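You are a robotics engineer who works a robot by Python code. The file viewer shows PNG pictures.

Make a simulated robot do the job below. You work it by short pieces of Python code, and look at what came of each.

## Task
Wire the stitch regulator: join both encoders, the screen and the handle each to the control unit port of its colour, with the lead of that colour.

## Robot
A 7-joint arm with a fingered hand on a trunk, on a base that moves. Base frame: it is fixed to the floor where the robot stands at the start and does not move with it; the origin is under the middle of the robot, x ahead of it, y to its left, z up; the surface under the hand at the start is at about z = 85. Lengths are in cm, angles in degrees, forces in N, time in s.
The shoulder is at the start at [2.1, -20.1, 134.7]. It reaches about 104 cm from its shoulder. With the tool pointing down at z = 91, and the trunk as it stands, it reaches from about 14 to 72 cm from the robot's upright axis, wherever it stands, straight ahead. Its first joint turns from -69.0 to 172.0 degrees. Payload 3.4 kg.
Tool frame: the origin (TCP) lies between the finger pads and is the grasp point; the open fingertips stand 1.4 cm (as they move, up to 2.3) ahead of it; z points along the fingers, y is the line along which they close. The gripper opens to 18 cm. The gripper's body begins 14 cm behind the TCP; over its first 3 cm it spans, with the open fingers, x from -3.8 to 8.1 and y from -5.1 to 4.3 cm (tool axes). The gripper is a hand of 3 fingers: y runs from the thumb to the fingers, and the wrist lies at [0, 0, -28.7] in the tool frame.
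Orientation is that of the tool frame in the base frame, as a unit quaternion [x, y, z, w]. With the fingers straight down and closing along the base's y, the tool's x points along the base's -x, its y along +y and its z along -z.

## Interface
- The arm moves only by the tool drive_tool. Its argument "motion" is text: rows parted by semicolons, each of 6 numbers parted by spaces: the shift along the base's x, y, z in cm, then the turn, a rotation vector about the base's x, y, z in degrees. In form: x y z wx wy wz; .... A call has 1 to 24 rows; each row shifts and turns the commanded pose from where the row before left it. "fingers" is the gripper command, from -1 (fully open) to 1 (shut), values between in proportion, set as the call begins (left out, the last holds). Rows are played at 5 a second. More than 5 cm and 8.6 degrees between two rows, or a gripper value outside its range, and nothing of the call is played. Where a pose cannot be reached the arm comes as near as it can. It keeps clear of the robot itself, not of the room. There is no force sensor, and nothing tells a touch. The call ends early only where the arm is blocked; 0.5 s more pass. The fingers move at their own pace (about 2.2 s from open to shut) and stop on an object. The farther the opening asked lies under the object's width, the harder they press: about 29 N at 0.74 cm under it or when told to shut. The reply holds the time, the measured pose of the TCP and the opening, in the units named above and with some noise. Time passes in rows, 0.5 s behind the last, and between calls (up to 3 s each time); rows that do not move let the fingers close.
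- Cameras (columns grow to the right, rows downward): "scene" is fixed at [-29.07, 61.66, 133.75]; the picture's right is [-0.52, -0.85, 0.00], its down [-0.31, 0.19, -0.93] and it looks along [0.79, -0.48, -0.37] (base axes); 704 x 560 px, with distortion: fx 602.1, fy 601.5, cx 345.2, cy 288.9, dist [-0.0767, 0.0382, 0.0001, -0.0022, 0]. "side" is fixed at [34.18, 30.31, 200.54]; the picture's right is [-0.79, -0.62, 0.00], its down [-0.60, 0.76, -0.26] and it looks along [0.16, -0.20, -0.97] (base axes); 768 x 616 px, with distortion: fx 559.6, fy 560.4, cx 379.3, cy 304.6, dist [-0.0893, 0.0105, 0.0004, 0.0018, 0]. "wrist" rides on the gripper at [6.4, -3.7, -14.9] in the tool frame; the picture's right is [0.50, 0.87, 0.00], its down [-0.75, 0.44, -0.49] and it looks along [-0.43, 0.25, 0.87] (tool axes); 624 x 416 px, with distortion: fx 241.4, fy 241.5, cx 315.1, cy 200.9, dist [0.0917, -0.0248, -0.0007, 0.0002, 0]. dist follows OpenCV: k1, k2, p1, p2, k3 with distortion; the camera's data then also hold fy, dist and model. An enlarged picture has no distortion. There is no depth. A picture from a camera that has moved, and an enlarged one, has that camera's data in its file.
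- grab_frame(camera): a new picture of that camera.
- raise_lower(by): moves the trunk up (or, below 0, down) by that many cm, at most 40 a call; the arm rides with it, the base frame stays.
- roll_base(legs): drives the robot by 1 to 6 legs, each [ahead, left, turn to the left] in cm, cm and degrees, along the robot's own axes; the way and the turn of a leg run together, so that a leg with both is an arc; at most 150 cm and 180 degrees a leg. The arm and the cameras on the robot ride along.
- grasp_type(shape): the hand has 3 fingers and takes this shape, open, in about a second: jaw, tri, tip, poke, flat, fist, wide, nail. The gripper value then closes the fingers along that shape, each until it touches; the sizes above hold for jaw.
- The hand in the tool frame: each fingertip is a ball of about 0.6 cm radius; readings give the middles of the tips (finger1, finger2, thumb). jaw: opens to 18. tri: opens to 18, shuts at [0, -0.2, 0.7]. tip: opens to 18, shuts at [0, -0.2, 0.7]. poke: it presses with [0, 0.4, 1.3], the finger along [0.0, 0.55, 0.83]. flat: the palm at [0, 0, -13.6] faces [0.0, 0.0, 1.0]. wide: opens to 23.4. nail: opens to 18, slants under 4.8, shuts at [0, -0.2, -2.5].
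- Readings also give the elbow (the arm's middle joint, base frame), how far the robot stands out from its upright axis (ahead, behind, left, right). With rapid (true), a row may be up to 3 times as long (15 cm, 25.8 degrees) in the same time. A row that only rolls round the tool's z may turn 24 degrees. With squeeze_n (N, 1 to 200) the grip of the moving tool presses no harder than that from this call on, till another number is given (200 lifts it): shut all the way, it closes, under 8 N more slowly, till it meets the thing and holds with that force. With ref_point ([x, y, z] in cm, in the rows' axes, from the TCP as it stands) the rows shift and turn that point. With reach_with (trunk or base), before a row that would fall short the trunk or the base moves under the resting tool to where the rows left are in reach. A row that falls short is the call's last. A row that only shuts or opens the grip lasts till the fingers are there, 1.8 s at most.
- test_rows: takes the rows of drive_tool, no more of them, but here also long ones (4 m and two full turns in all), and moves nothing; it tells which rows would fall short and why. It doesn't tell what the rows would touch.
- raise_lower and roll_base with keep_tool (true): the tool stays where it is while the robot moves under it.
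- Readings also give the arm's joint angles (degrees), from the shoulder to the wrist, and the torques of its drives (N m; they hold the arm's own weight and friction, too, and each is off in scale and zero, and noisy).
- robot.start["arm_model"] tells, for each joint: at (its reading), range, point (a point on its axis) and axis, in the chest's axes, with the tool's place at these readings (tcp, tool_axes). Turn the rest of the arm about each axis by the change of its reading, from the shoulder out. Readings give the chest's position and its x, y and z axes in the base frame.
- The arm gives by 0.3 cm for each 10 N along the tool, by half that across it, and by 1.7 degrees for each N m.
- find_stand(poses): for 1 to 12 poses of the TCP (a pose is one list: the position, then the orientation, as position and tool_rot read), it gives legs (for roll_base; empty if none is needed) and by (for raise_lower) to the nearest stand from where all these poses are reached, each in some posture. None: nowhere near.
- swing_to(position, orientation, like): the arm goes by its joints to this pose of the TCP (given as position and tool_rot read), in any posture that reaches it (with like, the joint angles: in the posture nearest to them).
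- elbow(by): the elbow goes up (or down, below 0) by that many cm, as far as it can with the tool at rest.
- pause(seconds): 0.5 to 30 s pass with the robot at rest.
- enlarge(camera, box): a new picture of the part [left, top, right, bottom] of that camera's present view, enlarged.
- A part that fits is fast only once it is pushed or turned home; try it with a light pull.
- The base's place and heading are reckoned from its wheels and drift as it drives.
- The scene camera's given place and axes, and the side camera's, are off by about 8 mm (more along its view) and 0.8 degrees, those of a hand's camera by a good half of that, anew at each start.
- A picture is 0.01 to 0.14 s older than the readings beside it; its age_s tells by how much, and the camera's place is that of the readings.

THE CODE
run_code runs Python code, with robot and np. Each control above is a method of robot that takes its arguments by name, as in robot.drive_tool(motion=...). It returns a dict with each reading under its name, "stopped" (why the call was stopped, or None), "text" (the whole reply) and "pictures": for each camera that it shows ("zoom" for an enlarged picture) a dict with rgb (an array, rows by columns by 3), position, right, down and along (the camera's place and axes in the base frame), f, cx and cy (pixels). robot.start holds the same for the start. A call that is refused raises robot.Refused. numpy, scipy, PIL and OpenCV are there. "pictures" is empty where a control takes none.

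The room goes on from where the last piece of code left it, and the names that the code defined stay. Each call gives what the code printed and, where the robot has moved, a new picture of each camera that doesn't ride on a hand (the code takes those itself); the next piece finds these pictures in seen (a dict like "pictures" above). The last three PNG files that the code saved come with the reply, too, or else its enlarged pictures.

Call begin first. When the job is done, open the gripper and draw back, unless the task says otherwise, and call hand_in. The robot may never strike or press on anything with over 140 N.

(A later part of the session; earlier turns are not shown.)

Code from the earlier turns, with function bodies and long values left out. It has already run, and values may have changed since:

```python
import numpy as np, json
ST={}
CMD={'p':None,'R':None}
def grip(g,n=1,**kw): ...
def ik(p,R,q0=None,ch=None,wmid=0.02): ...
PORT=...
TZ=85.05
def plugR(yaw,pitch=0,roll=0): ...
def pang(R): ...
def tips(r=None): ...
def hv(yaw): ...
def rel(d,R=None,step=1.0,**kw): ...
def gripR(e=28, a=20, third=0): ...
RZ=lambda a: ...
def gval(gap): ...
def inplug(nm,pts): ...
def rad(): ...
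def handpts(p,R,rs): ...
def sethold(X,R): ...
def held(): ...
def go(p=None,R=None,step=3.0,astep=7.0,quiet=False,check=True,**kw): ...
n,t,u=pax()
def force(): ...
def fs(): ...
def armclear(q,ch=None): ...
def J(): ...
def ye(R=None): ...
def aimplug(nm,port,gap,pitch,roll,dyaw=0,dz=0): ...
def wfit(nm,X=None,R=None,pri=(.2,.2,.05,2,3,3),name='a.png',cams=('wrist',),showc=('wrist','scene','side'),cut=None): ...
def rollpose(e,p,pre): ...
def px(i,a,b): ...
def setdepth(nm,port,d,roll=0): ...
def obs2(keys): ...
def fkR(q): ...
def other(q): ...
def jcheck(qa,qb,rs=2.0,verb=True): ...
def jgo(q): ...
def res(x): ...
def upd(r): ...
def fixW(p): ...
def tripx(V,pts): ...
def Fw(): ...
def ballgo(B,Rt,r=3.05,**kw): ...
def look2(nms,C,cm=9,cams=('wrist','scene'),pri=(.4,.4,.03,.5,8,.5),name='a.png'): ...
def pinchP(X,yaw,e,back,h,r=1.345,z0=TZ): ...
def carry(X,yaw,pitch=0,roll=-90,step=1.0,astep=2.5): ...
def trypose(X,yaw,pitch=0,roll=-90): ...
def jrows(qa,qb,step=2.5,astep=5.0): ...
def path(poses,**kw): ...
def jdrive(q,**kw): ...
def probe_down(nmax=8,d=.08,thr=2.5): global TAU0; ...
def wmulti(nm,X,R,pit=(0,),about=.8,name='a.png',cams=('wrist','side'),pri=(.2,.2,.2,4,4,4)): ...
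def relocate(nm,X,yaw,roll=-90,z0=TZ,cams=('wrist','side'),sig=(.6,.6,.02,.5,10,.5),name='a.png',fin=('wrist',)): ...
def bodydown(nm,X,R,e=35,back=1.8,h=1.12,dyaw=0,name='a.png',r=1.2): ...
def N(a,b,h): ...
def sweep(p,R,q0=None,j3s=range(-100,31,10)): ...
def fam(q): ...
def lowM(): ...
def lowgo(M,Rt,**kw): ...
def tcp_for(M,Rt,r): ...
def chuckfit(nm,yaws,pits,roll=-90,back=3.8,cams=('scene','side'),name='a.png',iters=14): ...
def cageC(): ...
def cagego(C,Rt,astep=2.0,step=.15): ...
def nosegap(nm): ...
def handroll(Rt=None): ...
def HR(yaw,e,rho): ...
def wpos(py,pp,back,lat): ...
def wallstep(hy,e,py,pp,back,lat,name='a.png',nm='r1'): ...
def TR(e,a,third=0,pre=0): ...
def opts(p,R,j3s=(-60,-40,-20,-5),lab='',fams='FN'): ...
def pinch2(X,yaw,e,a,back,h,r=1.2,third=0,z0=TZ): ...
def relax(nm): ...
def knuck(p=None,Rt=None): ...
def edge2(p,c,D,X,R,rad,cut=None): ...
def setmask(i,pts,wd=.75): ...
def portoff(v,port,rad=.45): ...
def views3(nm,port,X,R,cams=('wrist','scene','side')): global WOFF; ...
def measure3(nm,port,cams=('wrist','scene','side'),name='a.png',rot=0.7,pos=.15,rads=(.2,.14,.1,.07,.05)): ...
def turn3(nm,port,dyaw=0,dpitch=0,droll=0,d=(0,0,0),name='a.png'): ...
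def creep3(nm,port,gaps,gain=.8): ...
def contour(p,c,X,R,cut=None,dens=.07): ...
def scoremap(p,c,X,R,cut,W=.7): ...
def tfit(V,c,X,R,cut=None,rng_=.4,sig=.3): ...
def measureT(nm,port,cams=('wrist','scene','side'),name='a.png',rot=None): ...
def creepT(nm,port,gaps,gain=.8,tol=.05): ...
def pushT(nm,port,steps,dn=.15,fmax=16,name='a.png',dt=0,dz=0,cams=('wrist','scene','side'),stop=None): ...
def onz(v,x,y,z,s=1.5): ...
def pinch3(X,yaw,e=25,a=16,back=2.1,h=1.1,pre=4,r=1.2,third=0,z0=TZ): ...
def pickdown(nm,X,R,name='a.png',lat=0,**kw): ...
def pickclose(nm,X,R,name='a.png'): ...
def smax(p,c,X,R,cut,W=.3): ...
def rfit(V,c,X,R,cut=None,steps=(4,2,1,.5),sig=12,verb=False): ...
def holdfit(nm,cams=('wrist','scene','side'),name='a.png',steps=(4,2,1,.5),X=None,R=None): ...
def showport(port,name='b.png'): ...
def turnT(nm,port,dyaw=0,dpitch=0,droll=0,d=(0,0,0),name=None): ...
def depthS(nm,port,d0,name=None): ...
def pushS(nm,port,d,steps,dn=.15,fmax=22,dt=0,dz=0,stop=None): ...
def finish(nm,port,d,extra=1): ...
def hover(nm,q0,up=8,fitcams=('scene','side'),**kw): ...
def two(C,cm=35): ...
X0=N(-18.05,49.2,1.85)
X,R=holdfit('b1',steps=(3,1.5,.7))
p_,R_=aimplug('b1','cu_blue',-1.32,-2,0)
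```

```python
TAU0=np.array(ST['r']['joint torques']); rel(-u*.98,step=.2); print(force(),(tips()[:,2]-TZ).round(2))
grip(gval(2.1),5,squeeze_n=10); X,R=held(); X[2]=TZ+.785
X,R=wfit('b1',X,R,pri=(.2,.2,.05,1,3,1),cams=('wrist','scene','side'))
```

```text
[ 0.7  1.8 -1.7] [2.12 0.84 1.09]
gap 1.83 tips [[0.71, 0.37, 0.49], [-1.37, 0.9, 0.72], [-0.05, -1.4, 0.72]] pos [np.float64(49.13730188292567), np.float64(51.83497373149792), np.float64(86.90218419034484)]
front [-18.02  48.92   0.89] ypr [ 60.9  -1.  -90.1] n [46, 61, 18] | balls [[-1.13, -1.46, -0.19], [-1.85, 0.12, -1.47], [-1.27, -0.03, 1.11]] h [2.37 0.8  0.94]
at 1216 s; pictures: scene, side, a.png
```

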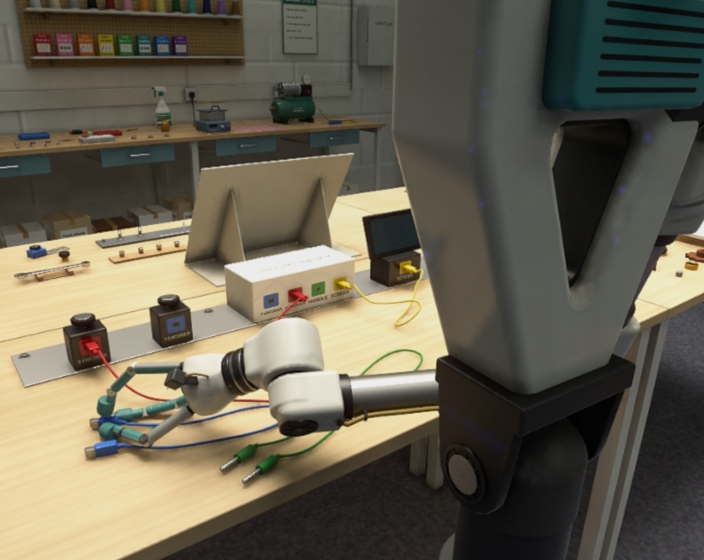

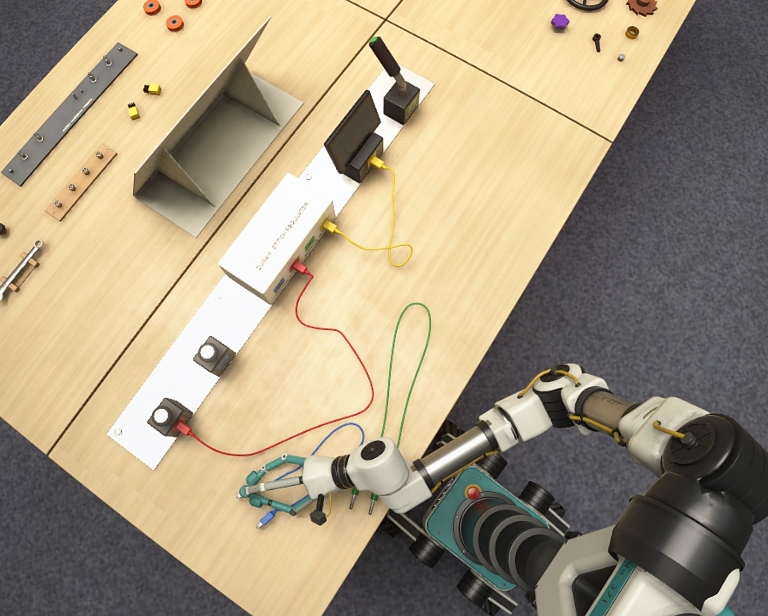

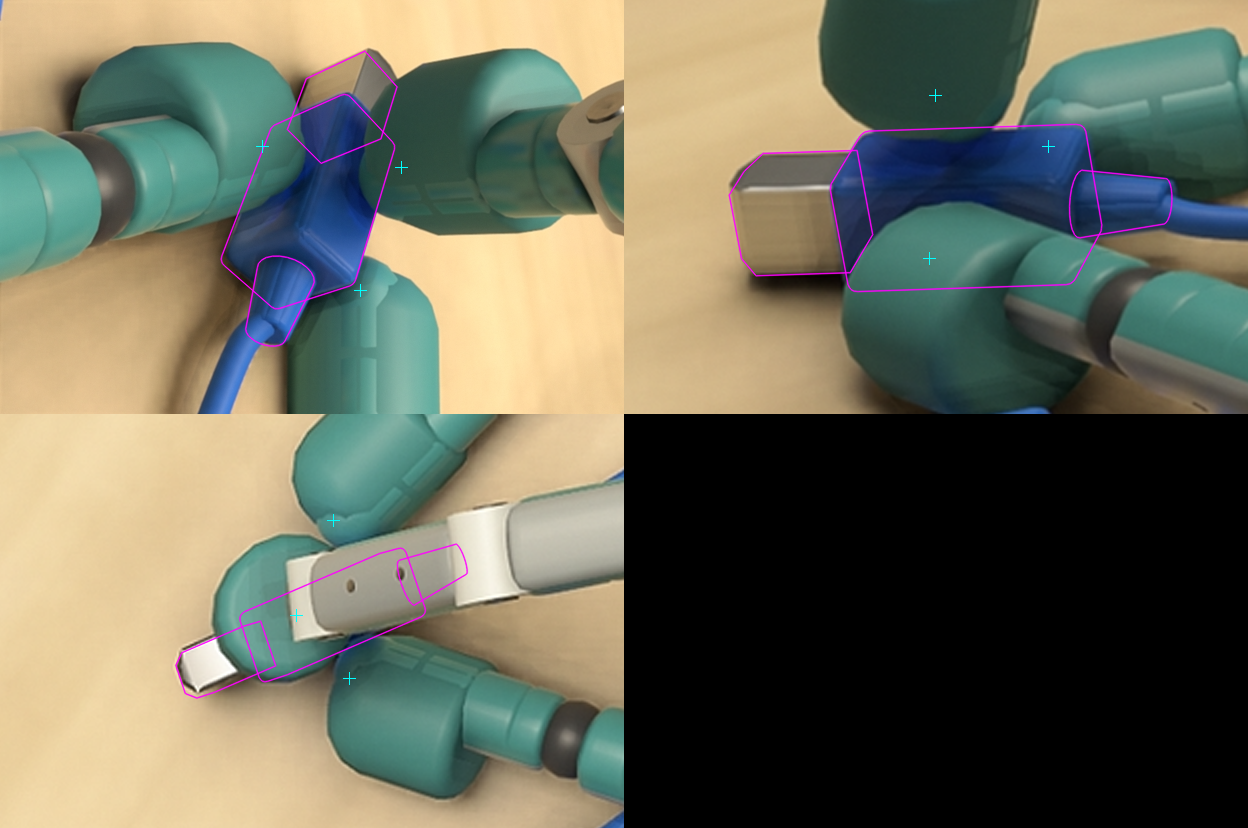

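```python
grip(gval(2.4),5)
P,Rt=pinch3(X,63,back=2.0); go(CMD['p']-hv(61)*.5-u*.03,Rt,step=.12,astep=1,quiet=True)
X,R=wfit('b1',X,R,pri=(.2,.2,.05,1,3,1),cams=('wrist','scene','side')); print(fs(),force())
```

```text
gap 2.18 tips [[0.9, 0.44, 0.55], [-1.52, 1.05, 0.72], [-0.06, -1.6, 0.71]] pos [np.float64(48.947301882925665), np.float64(51.83497373149792), np.float64(86.90218419034484)]
front [-17.87  48.88   0.77] ypr [ 61.9   0.1 -91.2] n [37, 102, 26] | balls [[-1.55, -1.77, -0.15], [-2.6, 0.04, -1.52], [-1.78, -0.13, 1.38]] h [2.54 0.75 0.86]
r [1.   1.84 1.6 ] s [-0.07 -0.15 -0.06] z [0.55 0.72 0.71] gap 2.22 [-2.3 -0.2 -5.3]
at 1218 s; pictures: scene, side, a.png
```

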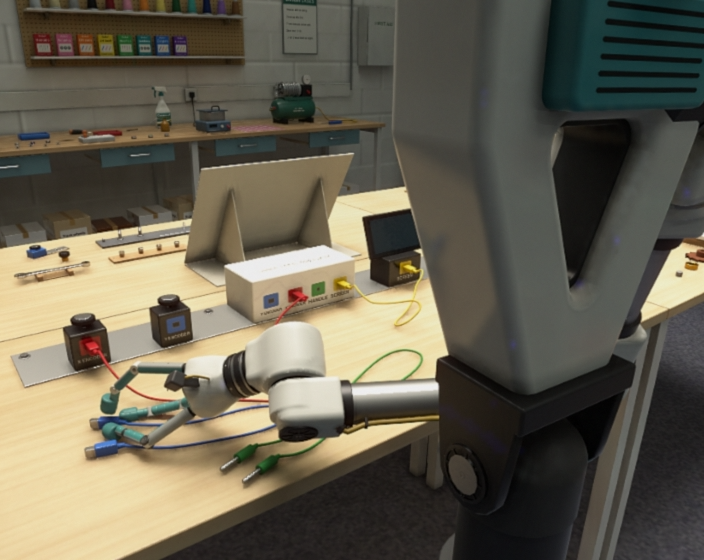

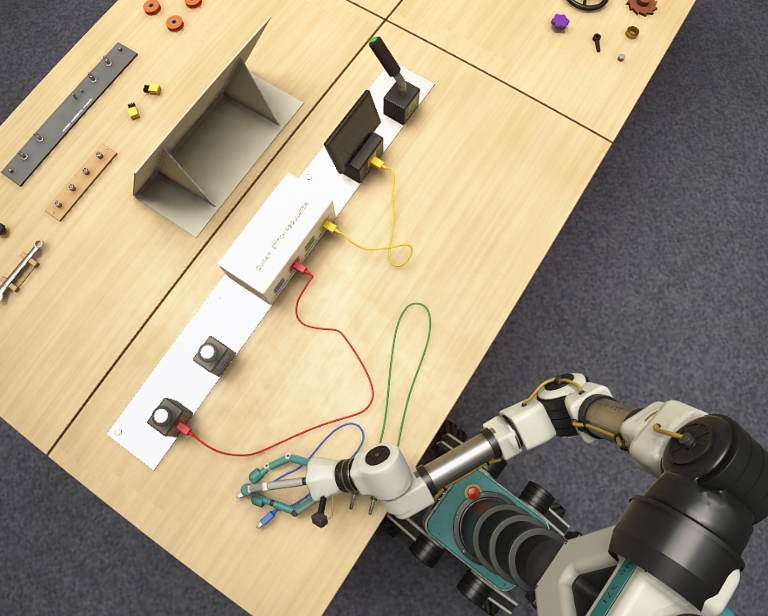

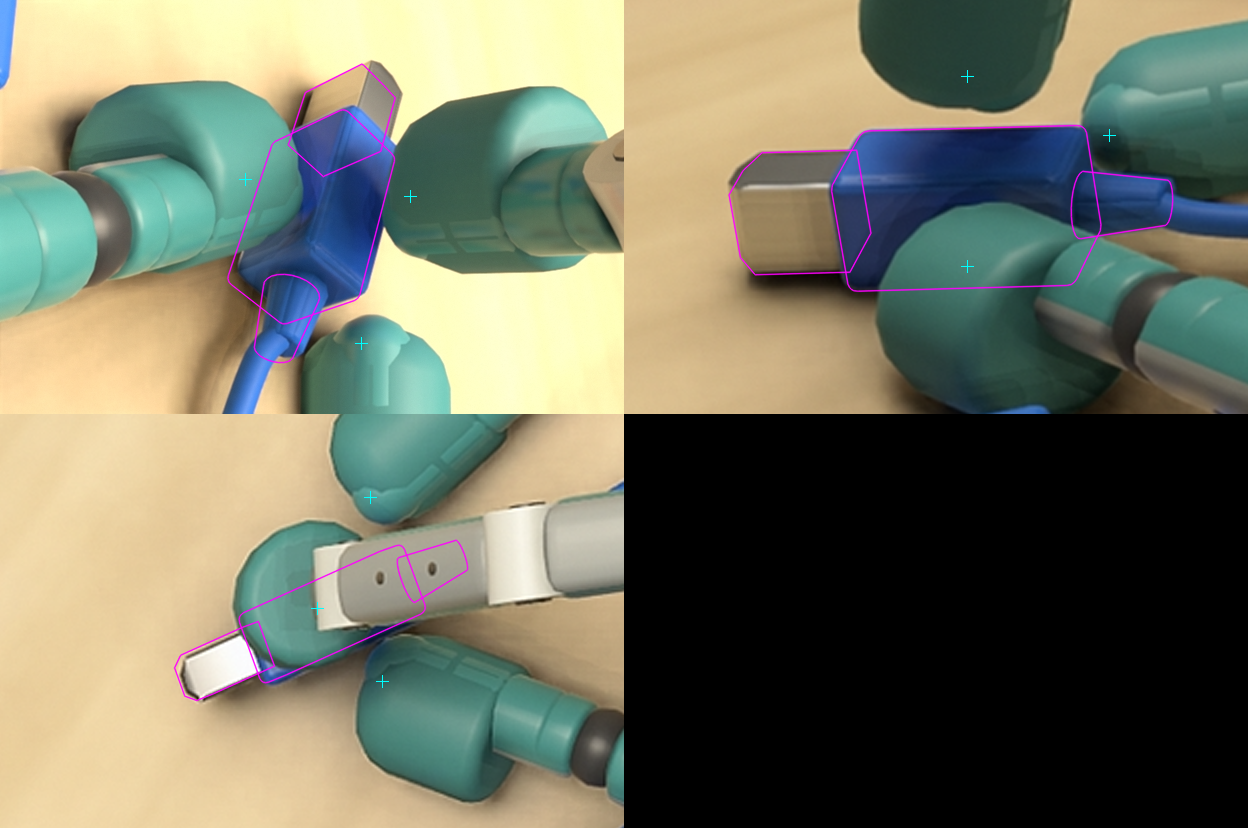

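```python
grip(gval(1.0),6,squeeze_n=5); print(fs()); grip(gval(.5),5,squeeze_n=10); print(fs()); sethold(X,R); rel(u*1.0,step=.2)
X,R=holdfit('b1'); p_,R_=aimplug('b1','cu_blue',-1.32,-2,0); print(handroll(R_),knuck(p_,R_),fs())
```

```text
gap 1.41 tips [[0.69, 0.44, 0.62], [-1.1, 0.84, 0.7], [-0.02, -1.18, 0.59]] pos [np.float64(49.017301882925665), np.float64(51.414973731497916), np.float64(86.67218419034485)]
r [0.82 1.37 1.18] s [ 0.04 -0.18 -0.02] z [0.62 0.7  0.59] gap 1.41
gap 1.29 tips [[0.46, 0.27, 0.55], [-0.95, 0.81, 0.74], [0.0, -1.16, 0.52]] pos [np.float64(49.017301882925665), np.float64(51.43497373149792), np.float64(86.67218419034485)]
r [0.53 1.23 1.16] s [ 0.   -0.23  0.  ] z [0.55 0.74 0.52] gap 1.29
score 68.8 -> 104.3 [0.  4.5 1. ] 117
front [-17.72  48.85   1.72] ypr [ 57.3  -0.9 -91.3] [(99, 102), (129, 131), (87, 99)] balls [[-1.94, -1.11, -0.06], [-2.53, -0.05, -1.0], [-2.07, -0.11, 1.05]] tool vs plug: toward W 24.5, toward T -8.9
tool [29.9 10.7] balls [4.01 3.17 5.15] knuckles [ 4.34  0.76 10.98] cam 10.8 wrist 2.2
-20.0 [ 4.34  0.76 10.98] r [0.53 1.23 1.14] s [ 0.   -0.12 -0.03] z [0.55 0.61 0.68] gap 1.34
at 1223 s; pictures: scene, side, a.png
```

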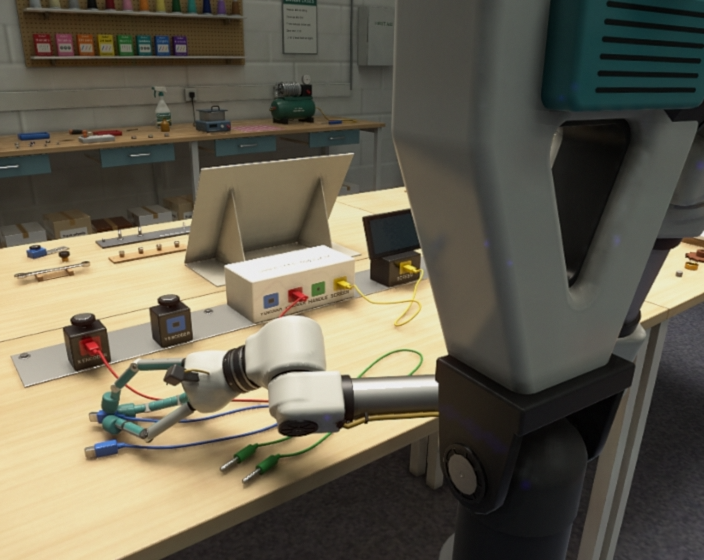

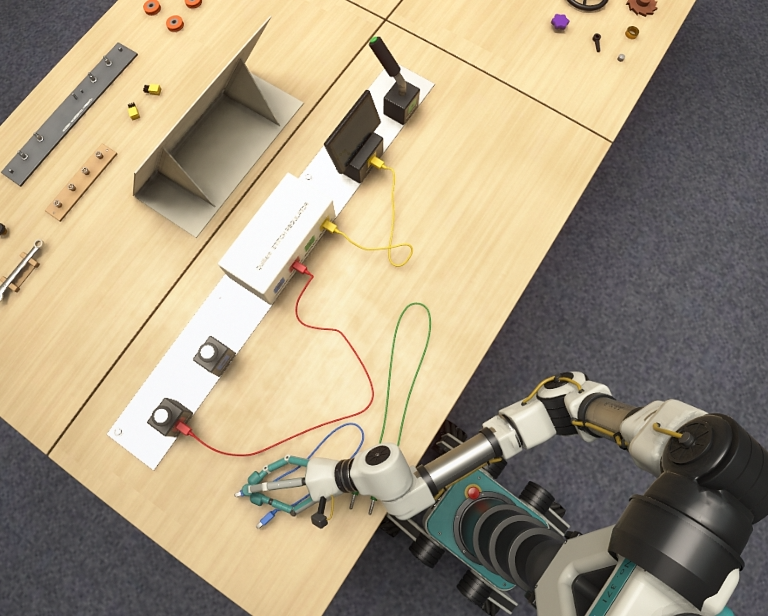

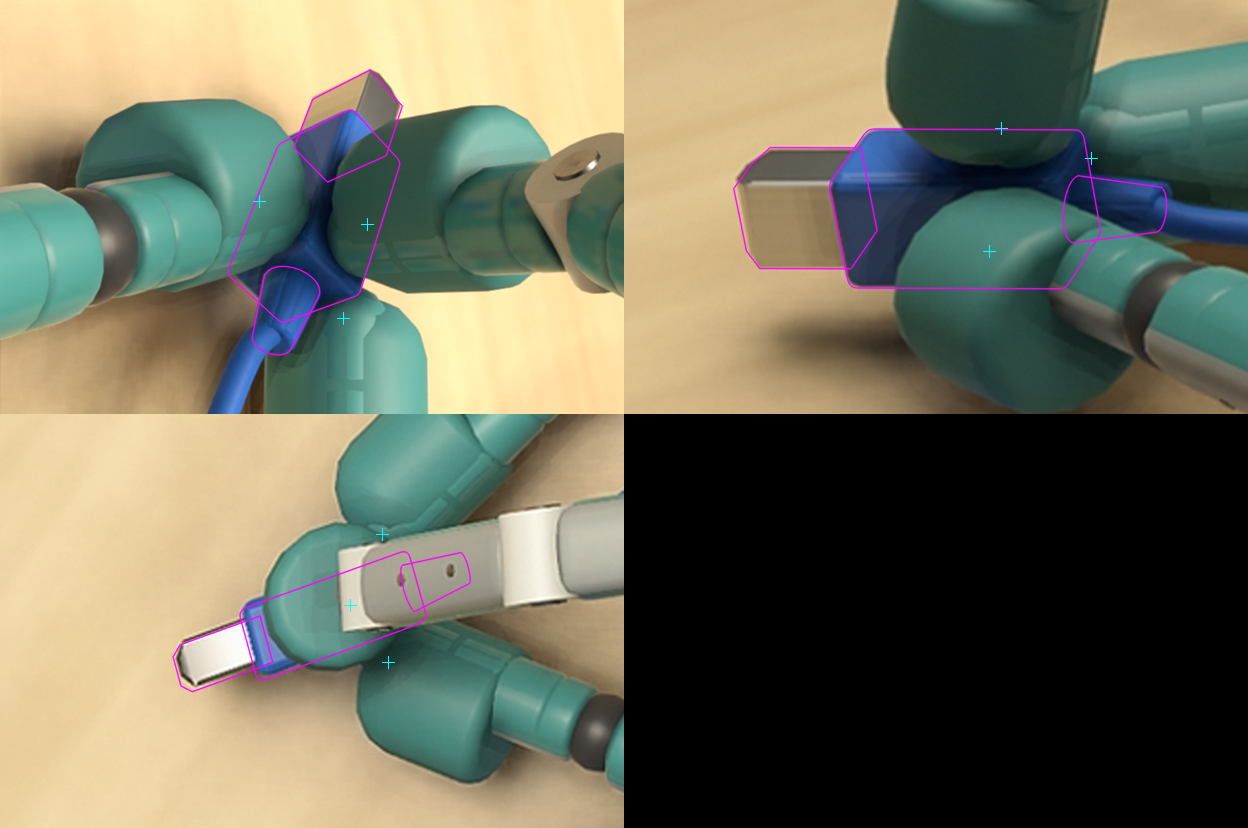

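```python
rel(-u*.93,step=.2); grip(gval(2.2),6,squeeze_n=10); print(fs()); X,R=held(); X[2]=TZ+.785
X,R=wfit('b1',X,R,pri=(.2,.2,.05,1,3,1),cams=('wrist','scene','side'),name=None)
m=inplug('b1',tips()[1:]).mean(0); yw=pang(R)[0]; P,Rt=pinch3(X,yw+1,back=2.0); print(m,yw)
go(CMD['p']+hv(yw)*(-1.9-m[0])-np.cross(u,hv(yw))*m[2]*.5,Rt,step=.12,astep=1,quiet=True)
X,R=wfit('b1',X,R,pri=(.2,.2,.05,1,3,1),cams=('wrist','scene','side')); print(fs(),force())
```

```text
gap 2.11 tips [[0.94, 0.47, 0.56], [-1.28, 0.97, 0.57], [0.0, -1.51, 0.75]] pos [np.float64(48.797301882925666), np.float64(51.414973731497916), np.float64(86.83218419034485)]
r [1.05 1.59 1.51] s [-0.06 -0.2   0.  ] z [0.56 0.57 0.75] gap 2.11
front [-17.87  49.01   0.86] ypr [ 60.   -0.3 -89.3] n [65, 86, 37] | balls [[-1.64, -1.62, -0.09], [-2.68, -0.03, -1.34], [-1.88, 0.04, 1.33]] h [2.49 0.89 0.85]
[-2.282  0.003 -0.006] 59.95701658585135
front [-17.7   48.95   0.74] ypr [ 61.5   0.6 -90.9] n [79, 93, 25] | balls [[-1.44, -1.81, -0.12], [-2.57, -0.06, -1.46], [-1.61, -0.19, 1.37]] h [2.53 0.79 0.89]
r [1.05 1.81 1.51] s [-0.06 -0.23  0.  ] z [0.56 0.7  0.75] gap 2.11 [-0.3  5.2 -5. ]
at 1227 s; pictures: scene, side, a.png
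```

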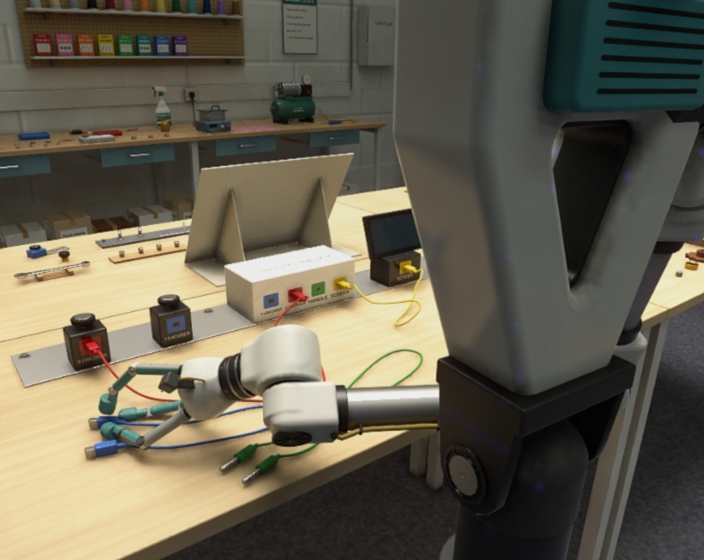

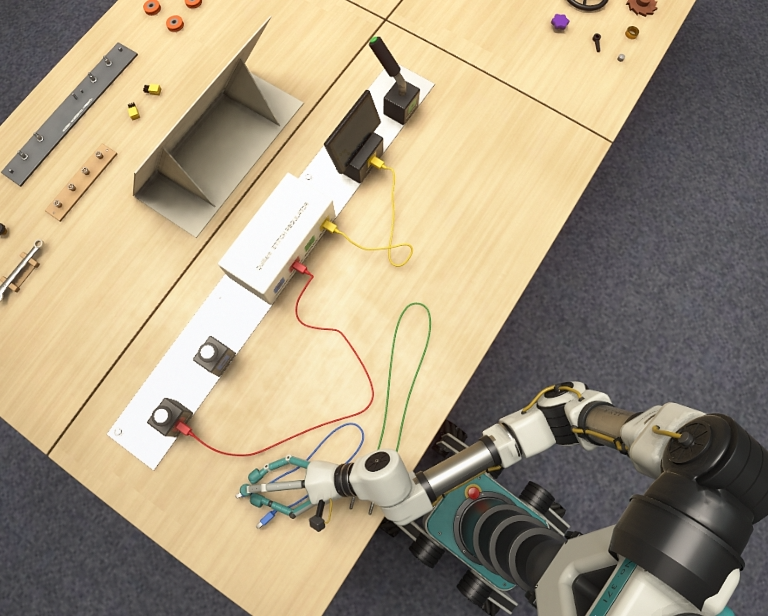

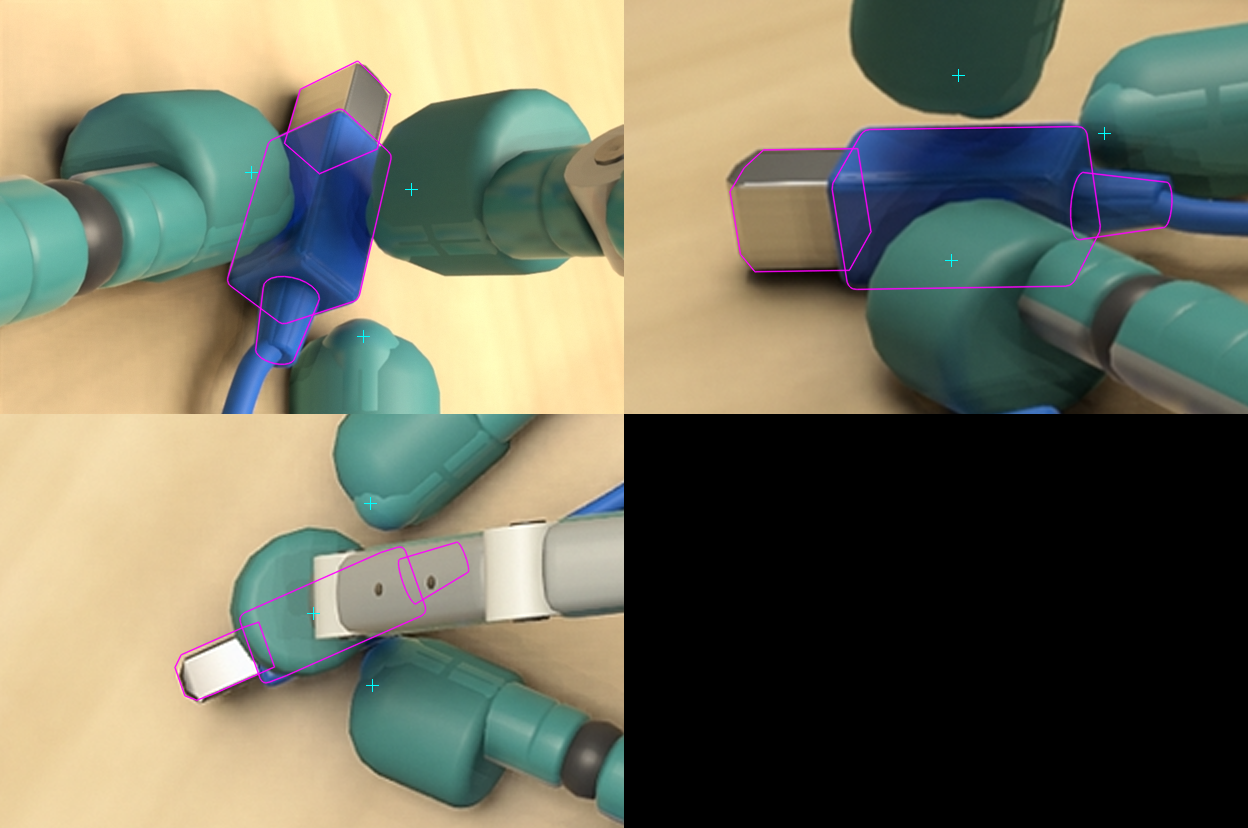

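```python
rel(hv(61)*.12,step=.1)
grip(gval(1.0),6,squeeze_n=5); print(fs()); grip(gval(.5),5,squeeze_n=10); print(fs()); sethold(X,plugR(58,0,-90)); rel(u*1.0,step=.2)
X,R=holdfit('b1'); p_,R_=aimplug('b1','cu_blue',-1.32,-2,0); print(handroll(R_),knuck(p_,R_),fs())
```

```text
gap 1.22 tips [[0.62, 0.47, 0.6], [-1.02, 0.8, 0.71], [0.04, -1.22, 0.69]] pos [np.float64(49.16730188292566), np.float64(51.64497373149791), np.float64(86.79218419034484)]
r [0.77 1.28 1.22] s [ 0.1  -0.18  0.04] z [0.6  0.71 0.69] gap 1.22
gap 1.14 tips [[0.49, 0.31, 0.58], [-1.01, 0.8, 0.65], [-0.05, -1.01, 0.67]] pos [np.float64(49.16730188292566), np.float64(51.64497373149791), np.float64(86.79218419034484)]
r [0.58 1.27 1.01] s [ 0.02 -0.19 -0.05] z [0.58 0.65 0.67] gap 1.14
score 55.7 -> 85.7 [0. 4. 1.] 108
front [-17.36  48.86   1.71] ypr [ 54.  -1. -90.] [(73, 96), (120, 121), (82, 85)] balls [[-1.56, -1.32, -0.04], [-2.03, -0.11, -1.07], [-1.73, -0.32, 1.14]] tool vs plug: toward W 24.1, toward T -8.0
tool [29.5  9.8] balls [4.04 3.1  5.2 ] knuckles [ 4.39  0.53 10.86] cam 10.7 wrist 1.7
-21.4 [ 4.39  0.53 10.86] r [0.58 1.32 1.17] s [ 0.02 -0.11  0.04] z [0.58 0.79 0.67] gap 1.15
at 1232 s; pictures: scene, side, a.png
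```

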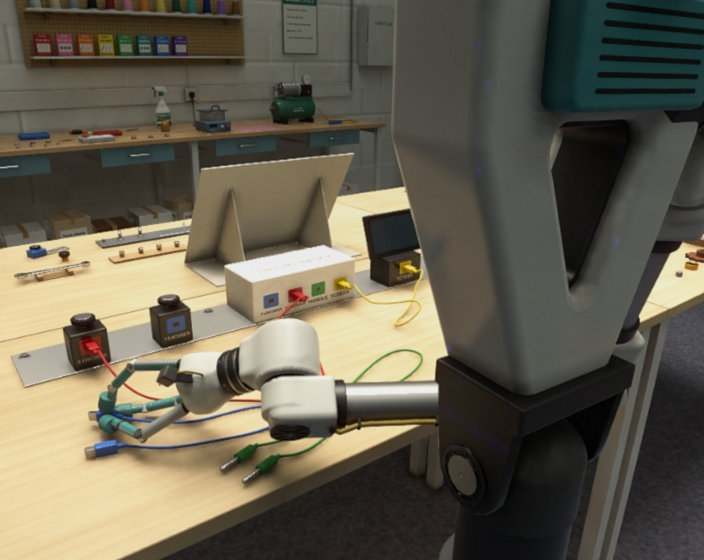

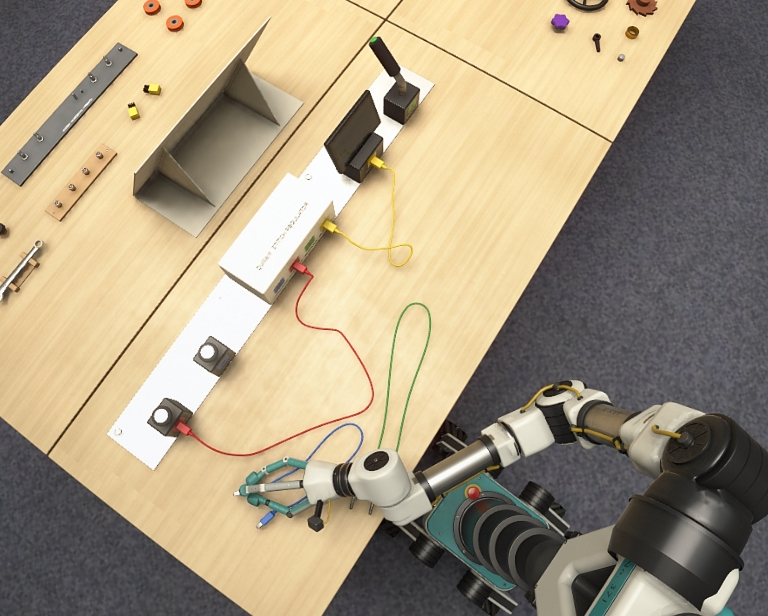

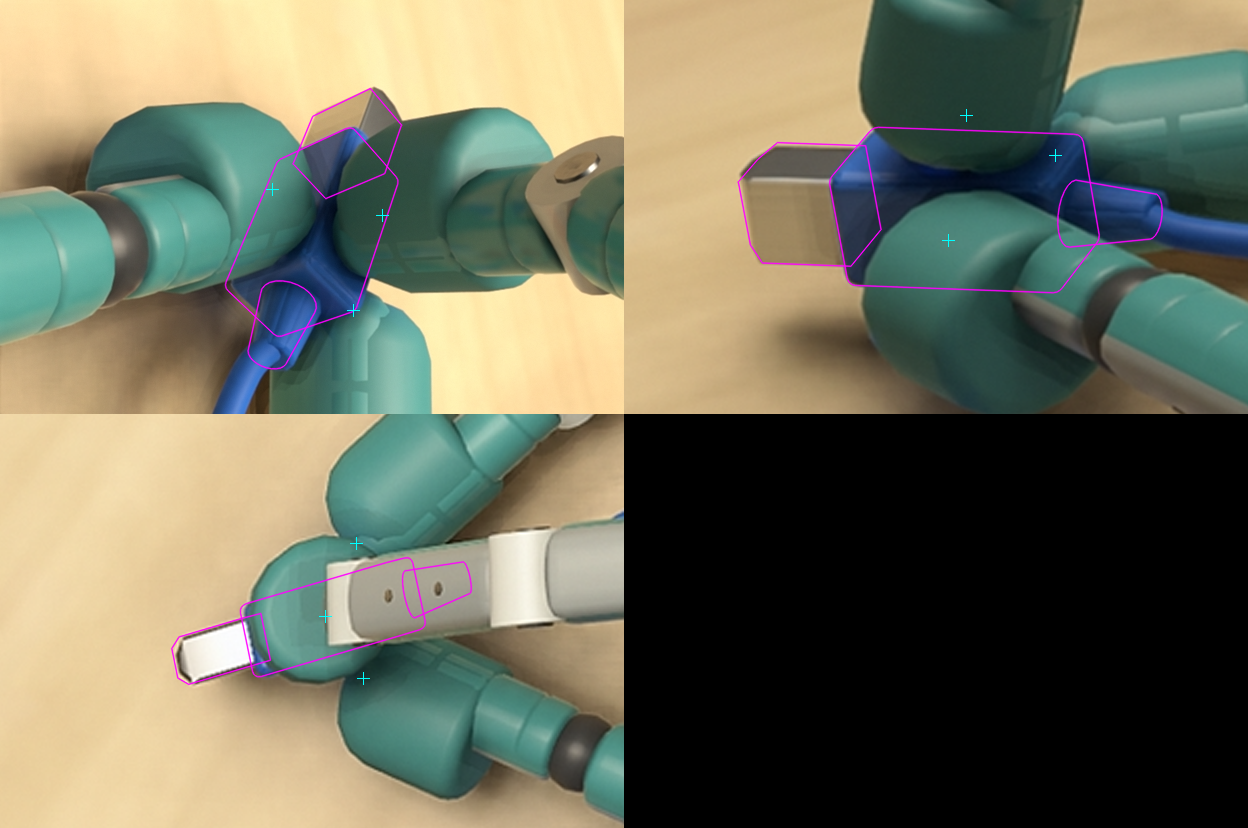

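```python
def fingergap(p_,R_,rs=None,port='cu_red',fi=0):
    rs=rad() if rs is None else rs; h=handpts(p_,R_,rs); a,b=h[4*fi,:3],h[4*fi+2,:3]; P=PORT[port]; best=[]
    for pts,r_ in (([P-n*x+t*y+u*z for x in np.linspace(0,2.71,8) for y in(-.785,0,.785) for z in (-.6,0,.6)],0),([P-n*x for x in np.linspace(2.7,3.7,5)],.3)):
        pts=np.array(pts); d=b-a; s=np.clip((pts-a)@d/(d@d),0,1); best.append(np.linalg.norm(pts-a-s[:,None]*d,axis=1).min()-r_-.6)
    return np.round(best,2)
print(fingergap(p_,R_))
rel(-u*.95,step=.2); grip(gval(2.1),6,squeeze_n=10); print(fs()); X,R=held(); X[2]=TZ+.785
M=tips()[1:].mean(0); yw=58
for e_,pre in ((19,2),(18,1.5),(17,1.5)):
    Rt=RZ(yw)*gripR(e_,16,0)*RZ(pre); P=M-Rt.apply(np.array(ST['r']['fingertips'])[1:].mean(0)); q,_=ik(P,Rt,J(),wmid=0); print(e_,knuck(P,Rt),q.round(),armclear(q).round(1))
print(M[2]-TZ,knuck(),ye(),armclear(J()))
```

```text
[ 0.19 -0.42]
gap 2.02 tips [[0.87, 0.36, 0.56], [-1.44, 1.04, 0.74], [0.06, -1.42, 0.55]] pos [np.float64(49.07730188292567), np.float64(51.674973731497914), np.float64(86.79218419034484)]
r [0.93 1.77 1.42] s [-0.12 -0.18  0.06] z [0.56 0.74 0.55] gap 2.02
19 [8.81 0.05 0.46] [  7.   8. -60.  90. -36. -23. 112.] 1.2
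18 [ 8.72 -0.05  0.27] [  6.   8. -58.  89. -39. -20. 112.] 0.6
17 [ 8.63 -0.19  0.14] [  5.   7. -57.  88. -41. -18. 114.] -0.0
0.8316687643188487 [9.28 0.79 1.47] [45.1 25.2] 5.230401937297771
at 1236 s; pictures: scene, side
```

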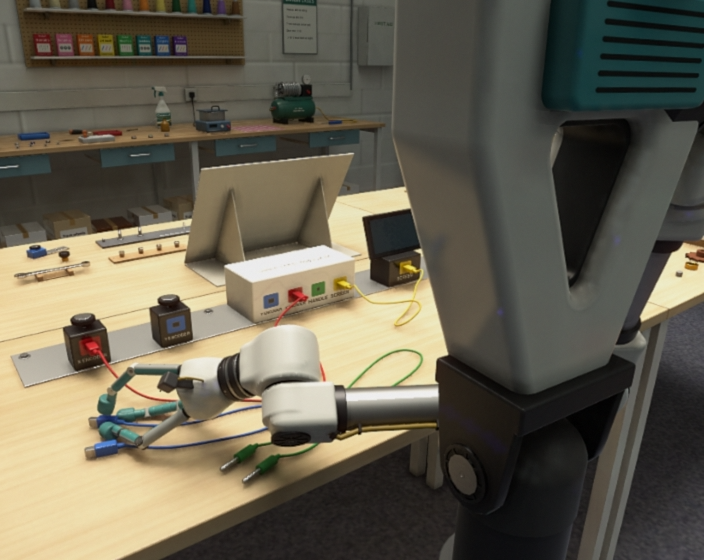

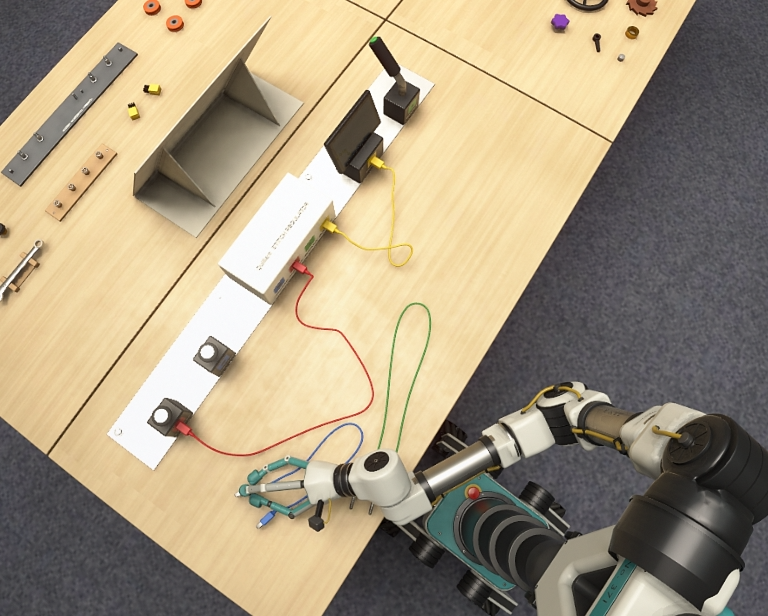

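```python
Rt=RZ(60.5)*gripR(20.5,16,0)*RZ(1.5); P=M+u*.05-Rt.apply(np.array(ST['r']['fingertips'])[1:].mean(0))
TAU0=np.array(ST['r']['joint torques']); go(P+CMD['p']-ST['p'],Rt,step=.1,astep=1,quiet=True); print(J().round(),armclear(J()),knuck(),force())
X,R=wfit('b1',X,R,pri=(.2,.2,.05,1,3,1),cams=('wrist','scene','side')); print(fs())
```

```text
[ 10.   9. -62.  92. -28. -25. 104.] 2.656437991773956 [9.15 0.59 0.8 ] [-0.1  3.2 -3.4]
front [-17.55  48.95   0.83] ypr [ 58.2  -0.1 -90.4] n [48, 82, 30] | balls [[-1.54, -1.77, 0.16], [-2.5, -0.26, -1.28], [-1.74, -0.26, 1.43]] h [2.6  1.11 1.08]
r [0.93 1.66 1.44] s [-0.12 -0.22  0.04] z [0.56 0.54 0.63] gap 1.97
at 1237 s; pictures: scene, side, a.png
```

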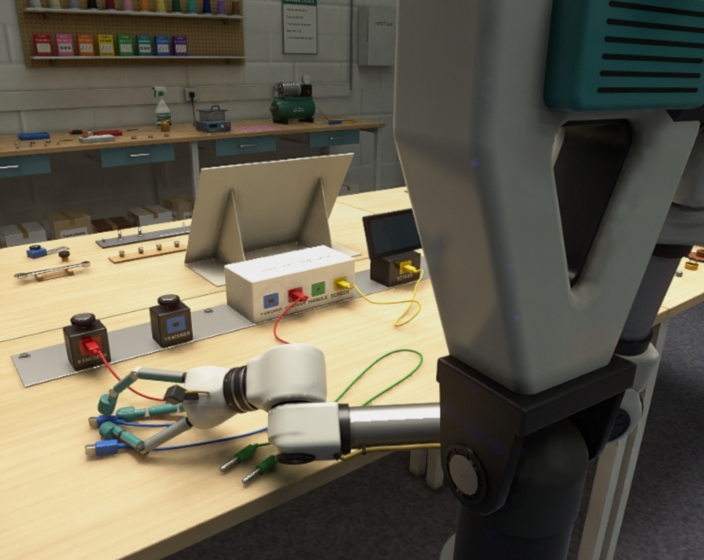

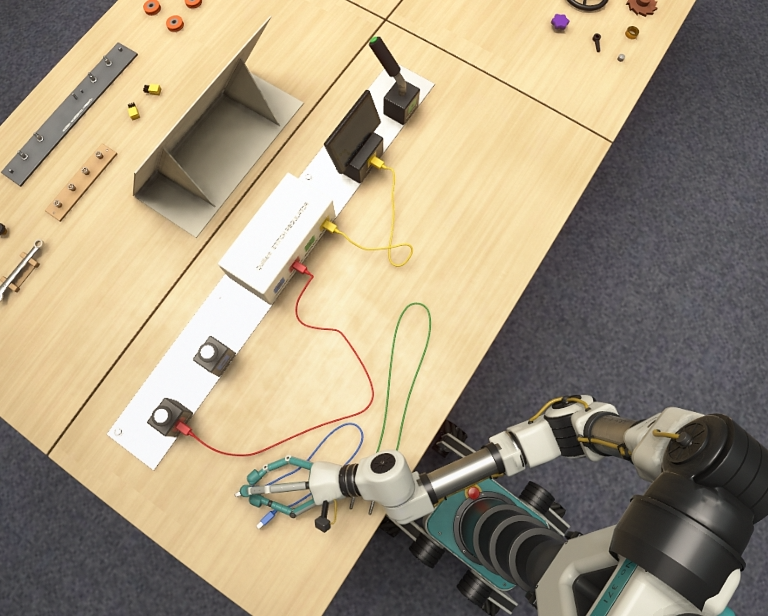

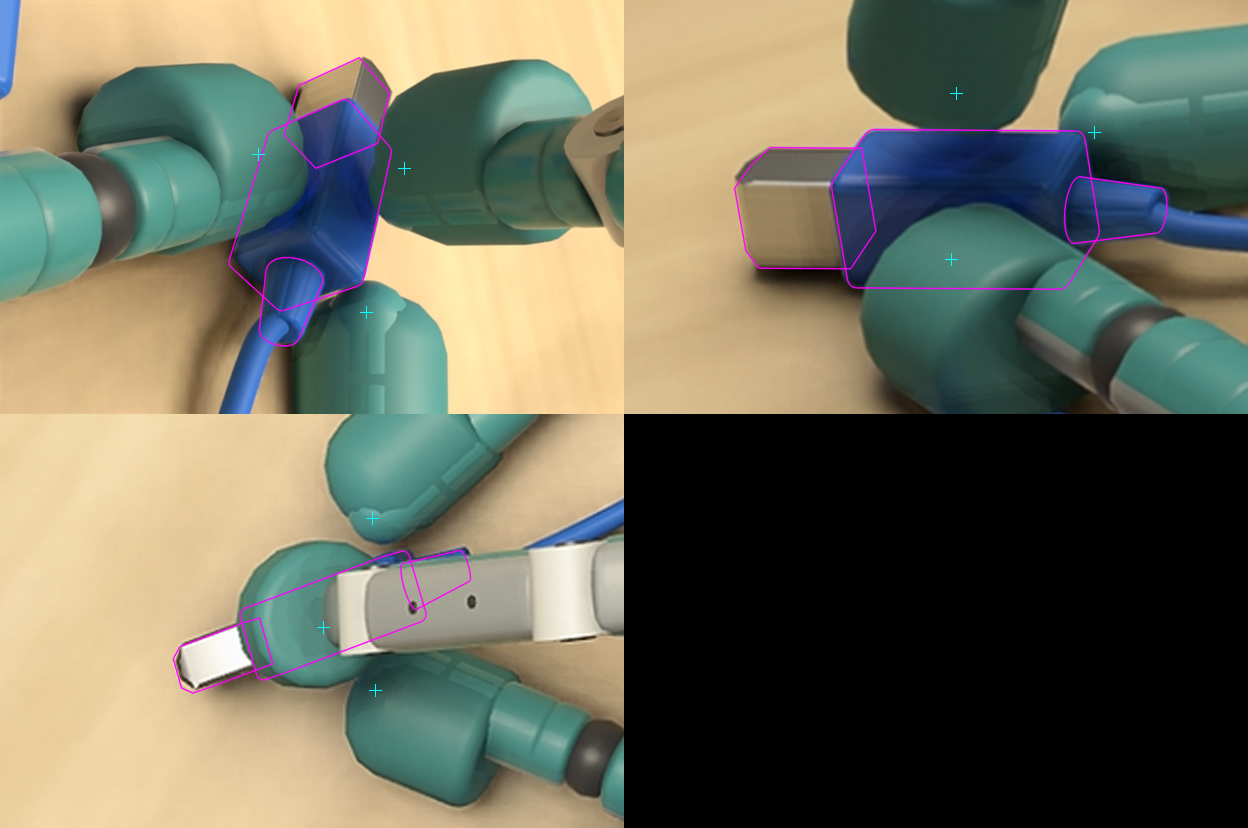

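```python
rel(hv(58)*.15-u*.17,step=.1); print((tips()[:,2]-TZ).round(2),knuck(),force())
grip(gval(1.0),6,squeeze_n=5); print(fs()); grip(gval(.5),5,squeeze_n=10); print(fs()); sethold(X,plugR(54,-1,-90)); rel(u*1.0,step=.2)
X,R=holdfit('b1'); p_,R_=aimplug('b1','cu_blue',-1.32,-2,0); print(handroll(R_),knuck(p_,R_),fs(),fingergap(p_,R_))
```

```text
[2.65 1.13 1.13] [9.21 0.67 0.85] [-0.4  3.4 -4.6]
gap 1.2 tips [[0.48, 0.3, 0.63], [-0.92, 0.9, 0.72], [-0.03, -1.08, 0.66]] pos [np.float64(49.197301882925665), np.float64(51.72497373149792), np.float64(86.88218419034484)]
r [0.57 1.25 1.08] s [ 0.02 -0.32 -0.03] z [0.63 0.72 0.66] gap 1.20
gap 1.06 tips [[0.49, 0.27, 0.48], [-0.92, 0.9, 0.72], [-0.05, -0.98, 0.62]] pos [np.float64(49.17730188292567), np.float64(51.75497373149791), np.float64(86.89218419034485)]
r [0.56 1.25 0.98] s [-0.01 -0.32 -0.05] z [0.48 0.72 0.62] gap 1.06
score 76.1 -> 83.7 [-0.5 -0.5  1.5] 105
front [-17.39  49.11   1.83] ypr [ 54.5  -2.5 -90.5] [(61, 89), (128, 130), (98, 100)] balls [[-1.58, -1.1, 0.08], [-2.04, -0.13, -1.14], [-1.73, -0.09, 0.94]] tool vs plug: toward W 17.9, toward T -9.2
tool [23.3 11.1] balls [4.08 3.11 5.02] knuckles [ 4.82  0.57 10.81] cam 11.2 wrist 2.4
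-24.0 [ 4.82  0.58 10.81] r [0.6  1.25 0.98] s [-0.08 -0.32  0.01] z [0.66 0.72 0.7 ] gap 1.05 [0.72 0.28]
at 1243 s; pictures: scene, side, a.png
```

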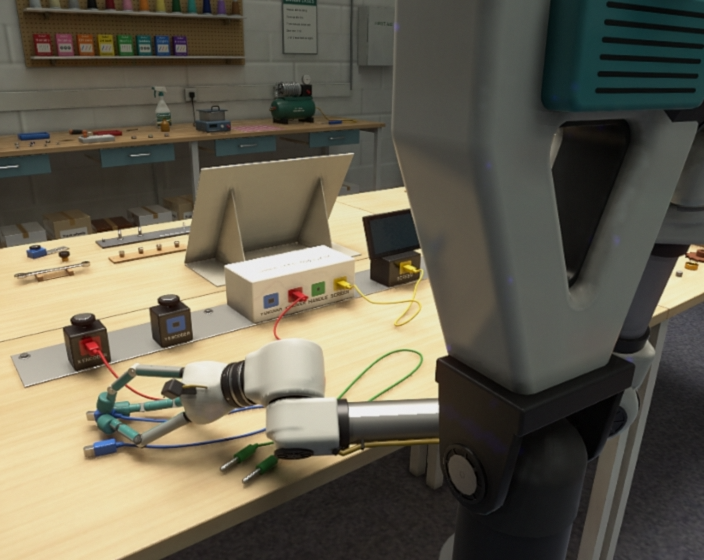

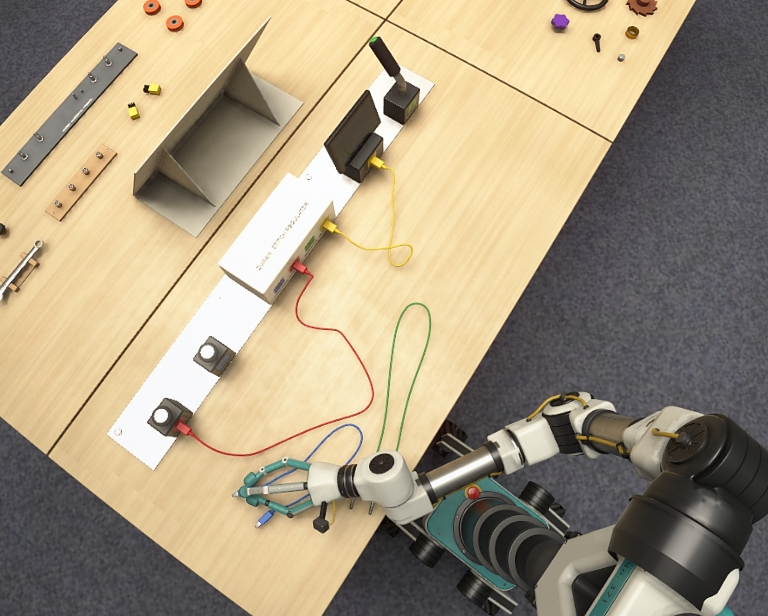

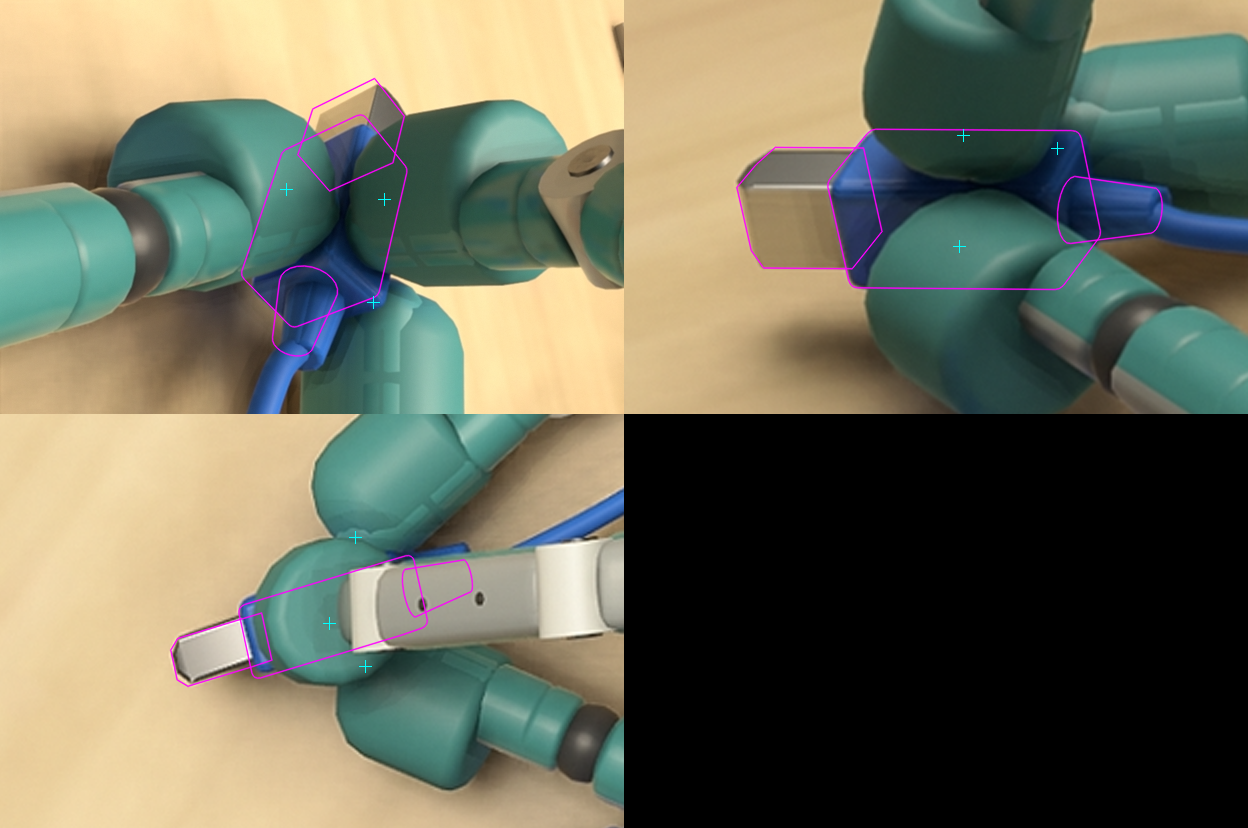

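```python
X,R=holdfit('b1',X=X,R=plugR(58,-3,-88),steps=(3,1.5,.7)); p_,R_=aimplug('b1','cu_blue',-1.32,-2,0); print(handroll(R_),knuck(p_,R_),fs(),fingergap(p_,R_))
opts(p_,R_,j3s=(-70,-60,-45,-30))
```

```text
score 81.9 -> 108.2 [-5.3  1.5 -2.2] 94
front [-17.33  49.07   1.78] ypr [ 56.5  -0.8 -93.3] [(58, 99), (131, 132), (101, 103)] balls [[-1.56, -1.2, 0.15], [-2.09, -0.19, -1.0], [-1.7, -0.24, 1.06]] tool vs plug: toward W 20.2, toward T -10.1
tool [25.7 12. ] balls [4.14 3.27 5.14] knuckles [ 4.69  1.03 11.14] cam 11.3 wrist 2.9
-20.5 [ 4.69  1.04 11.14] r [0.6  1.25 0.98] s [-0.08 -0.32  0.01] z [0.66 0.72 0.7 ] gap 1.05 [0.52 0.05]
-- 
   [ 40  46 -70  94 138  20  82] m26 c6.1 [ 19. -17. 114.]
   [  37   44  -70   75 -100  -17  -40] m64 c4.2 [ 18. -16. 112.]
   [ 34  45 -60  93 146  15  70] m18 c6.4 [ 17. -17. 112.]
   [  32   43  -60   75 -110  -12  -35] m54 c4.9 [ 17. -16. 110.]
   [ 26  41 -45  87 176   6  32] m-12 c5.2 [ 15. -15. 108.]
   [  25   40  -45   80 -145   -2   -8] m19 c5.8 [ 15. -15. 108.]
at 1243 s; pictures: a.png
```

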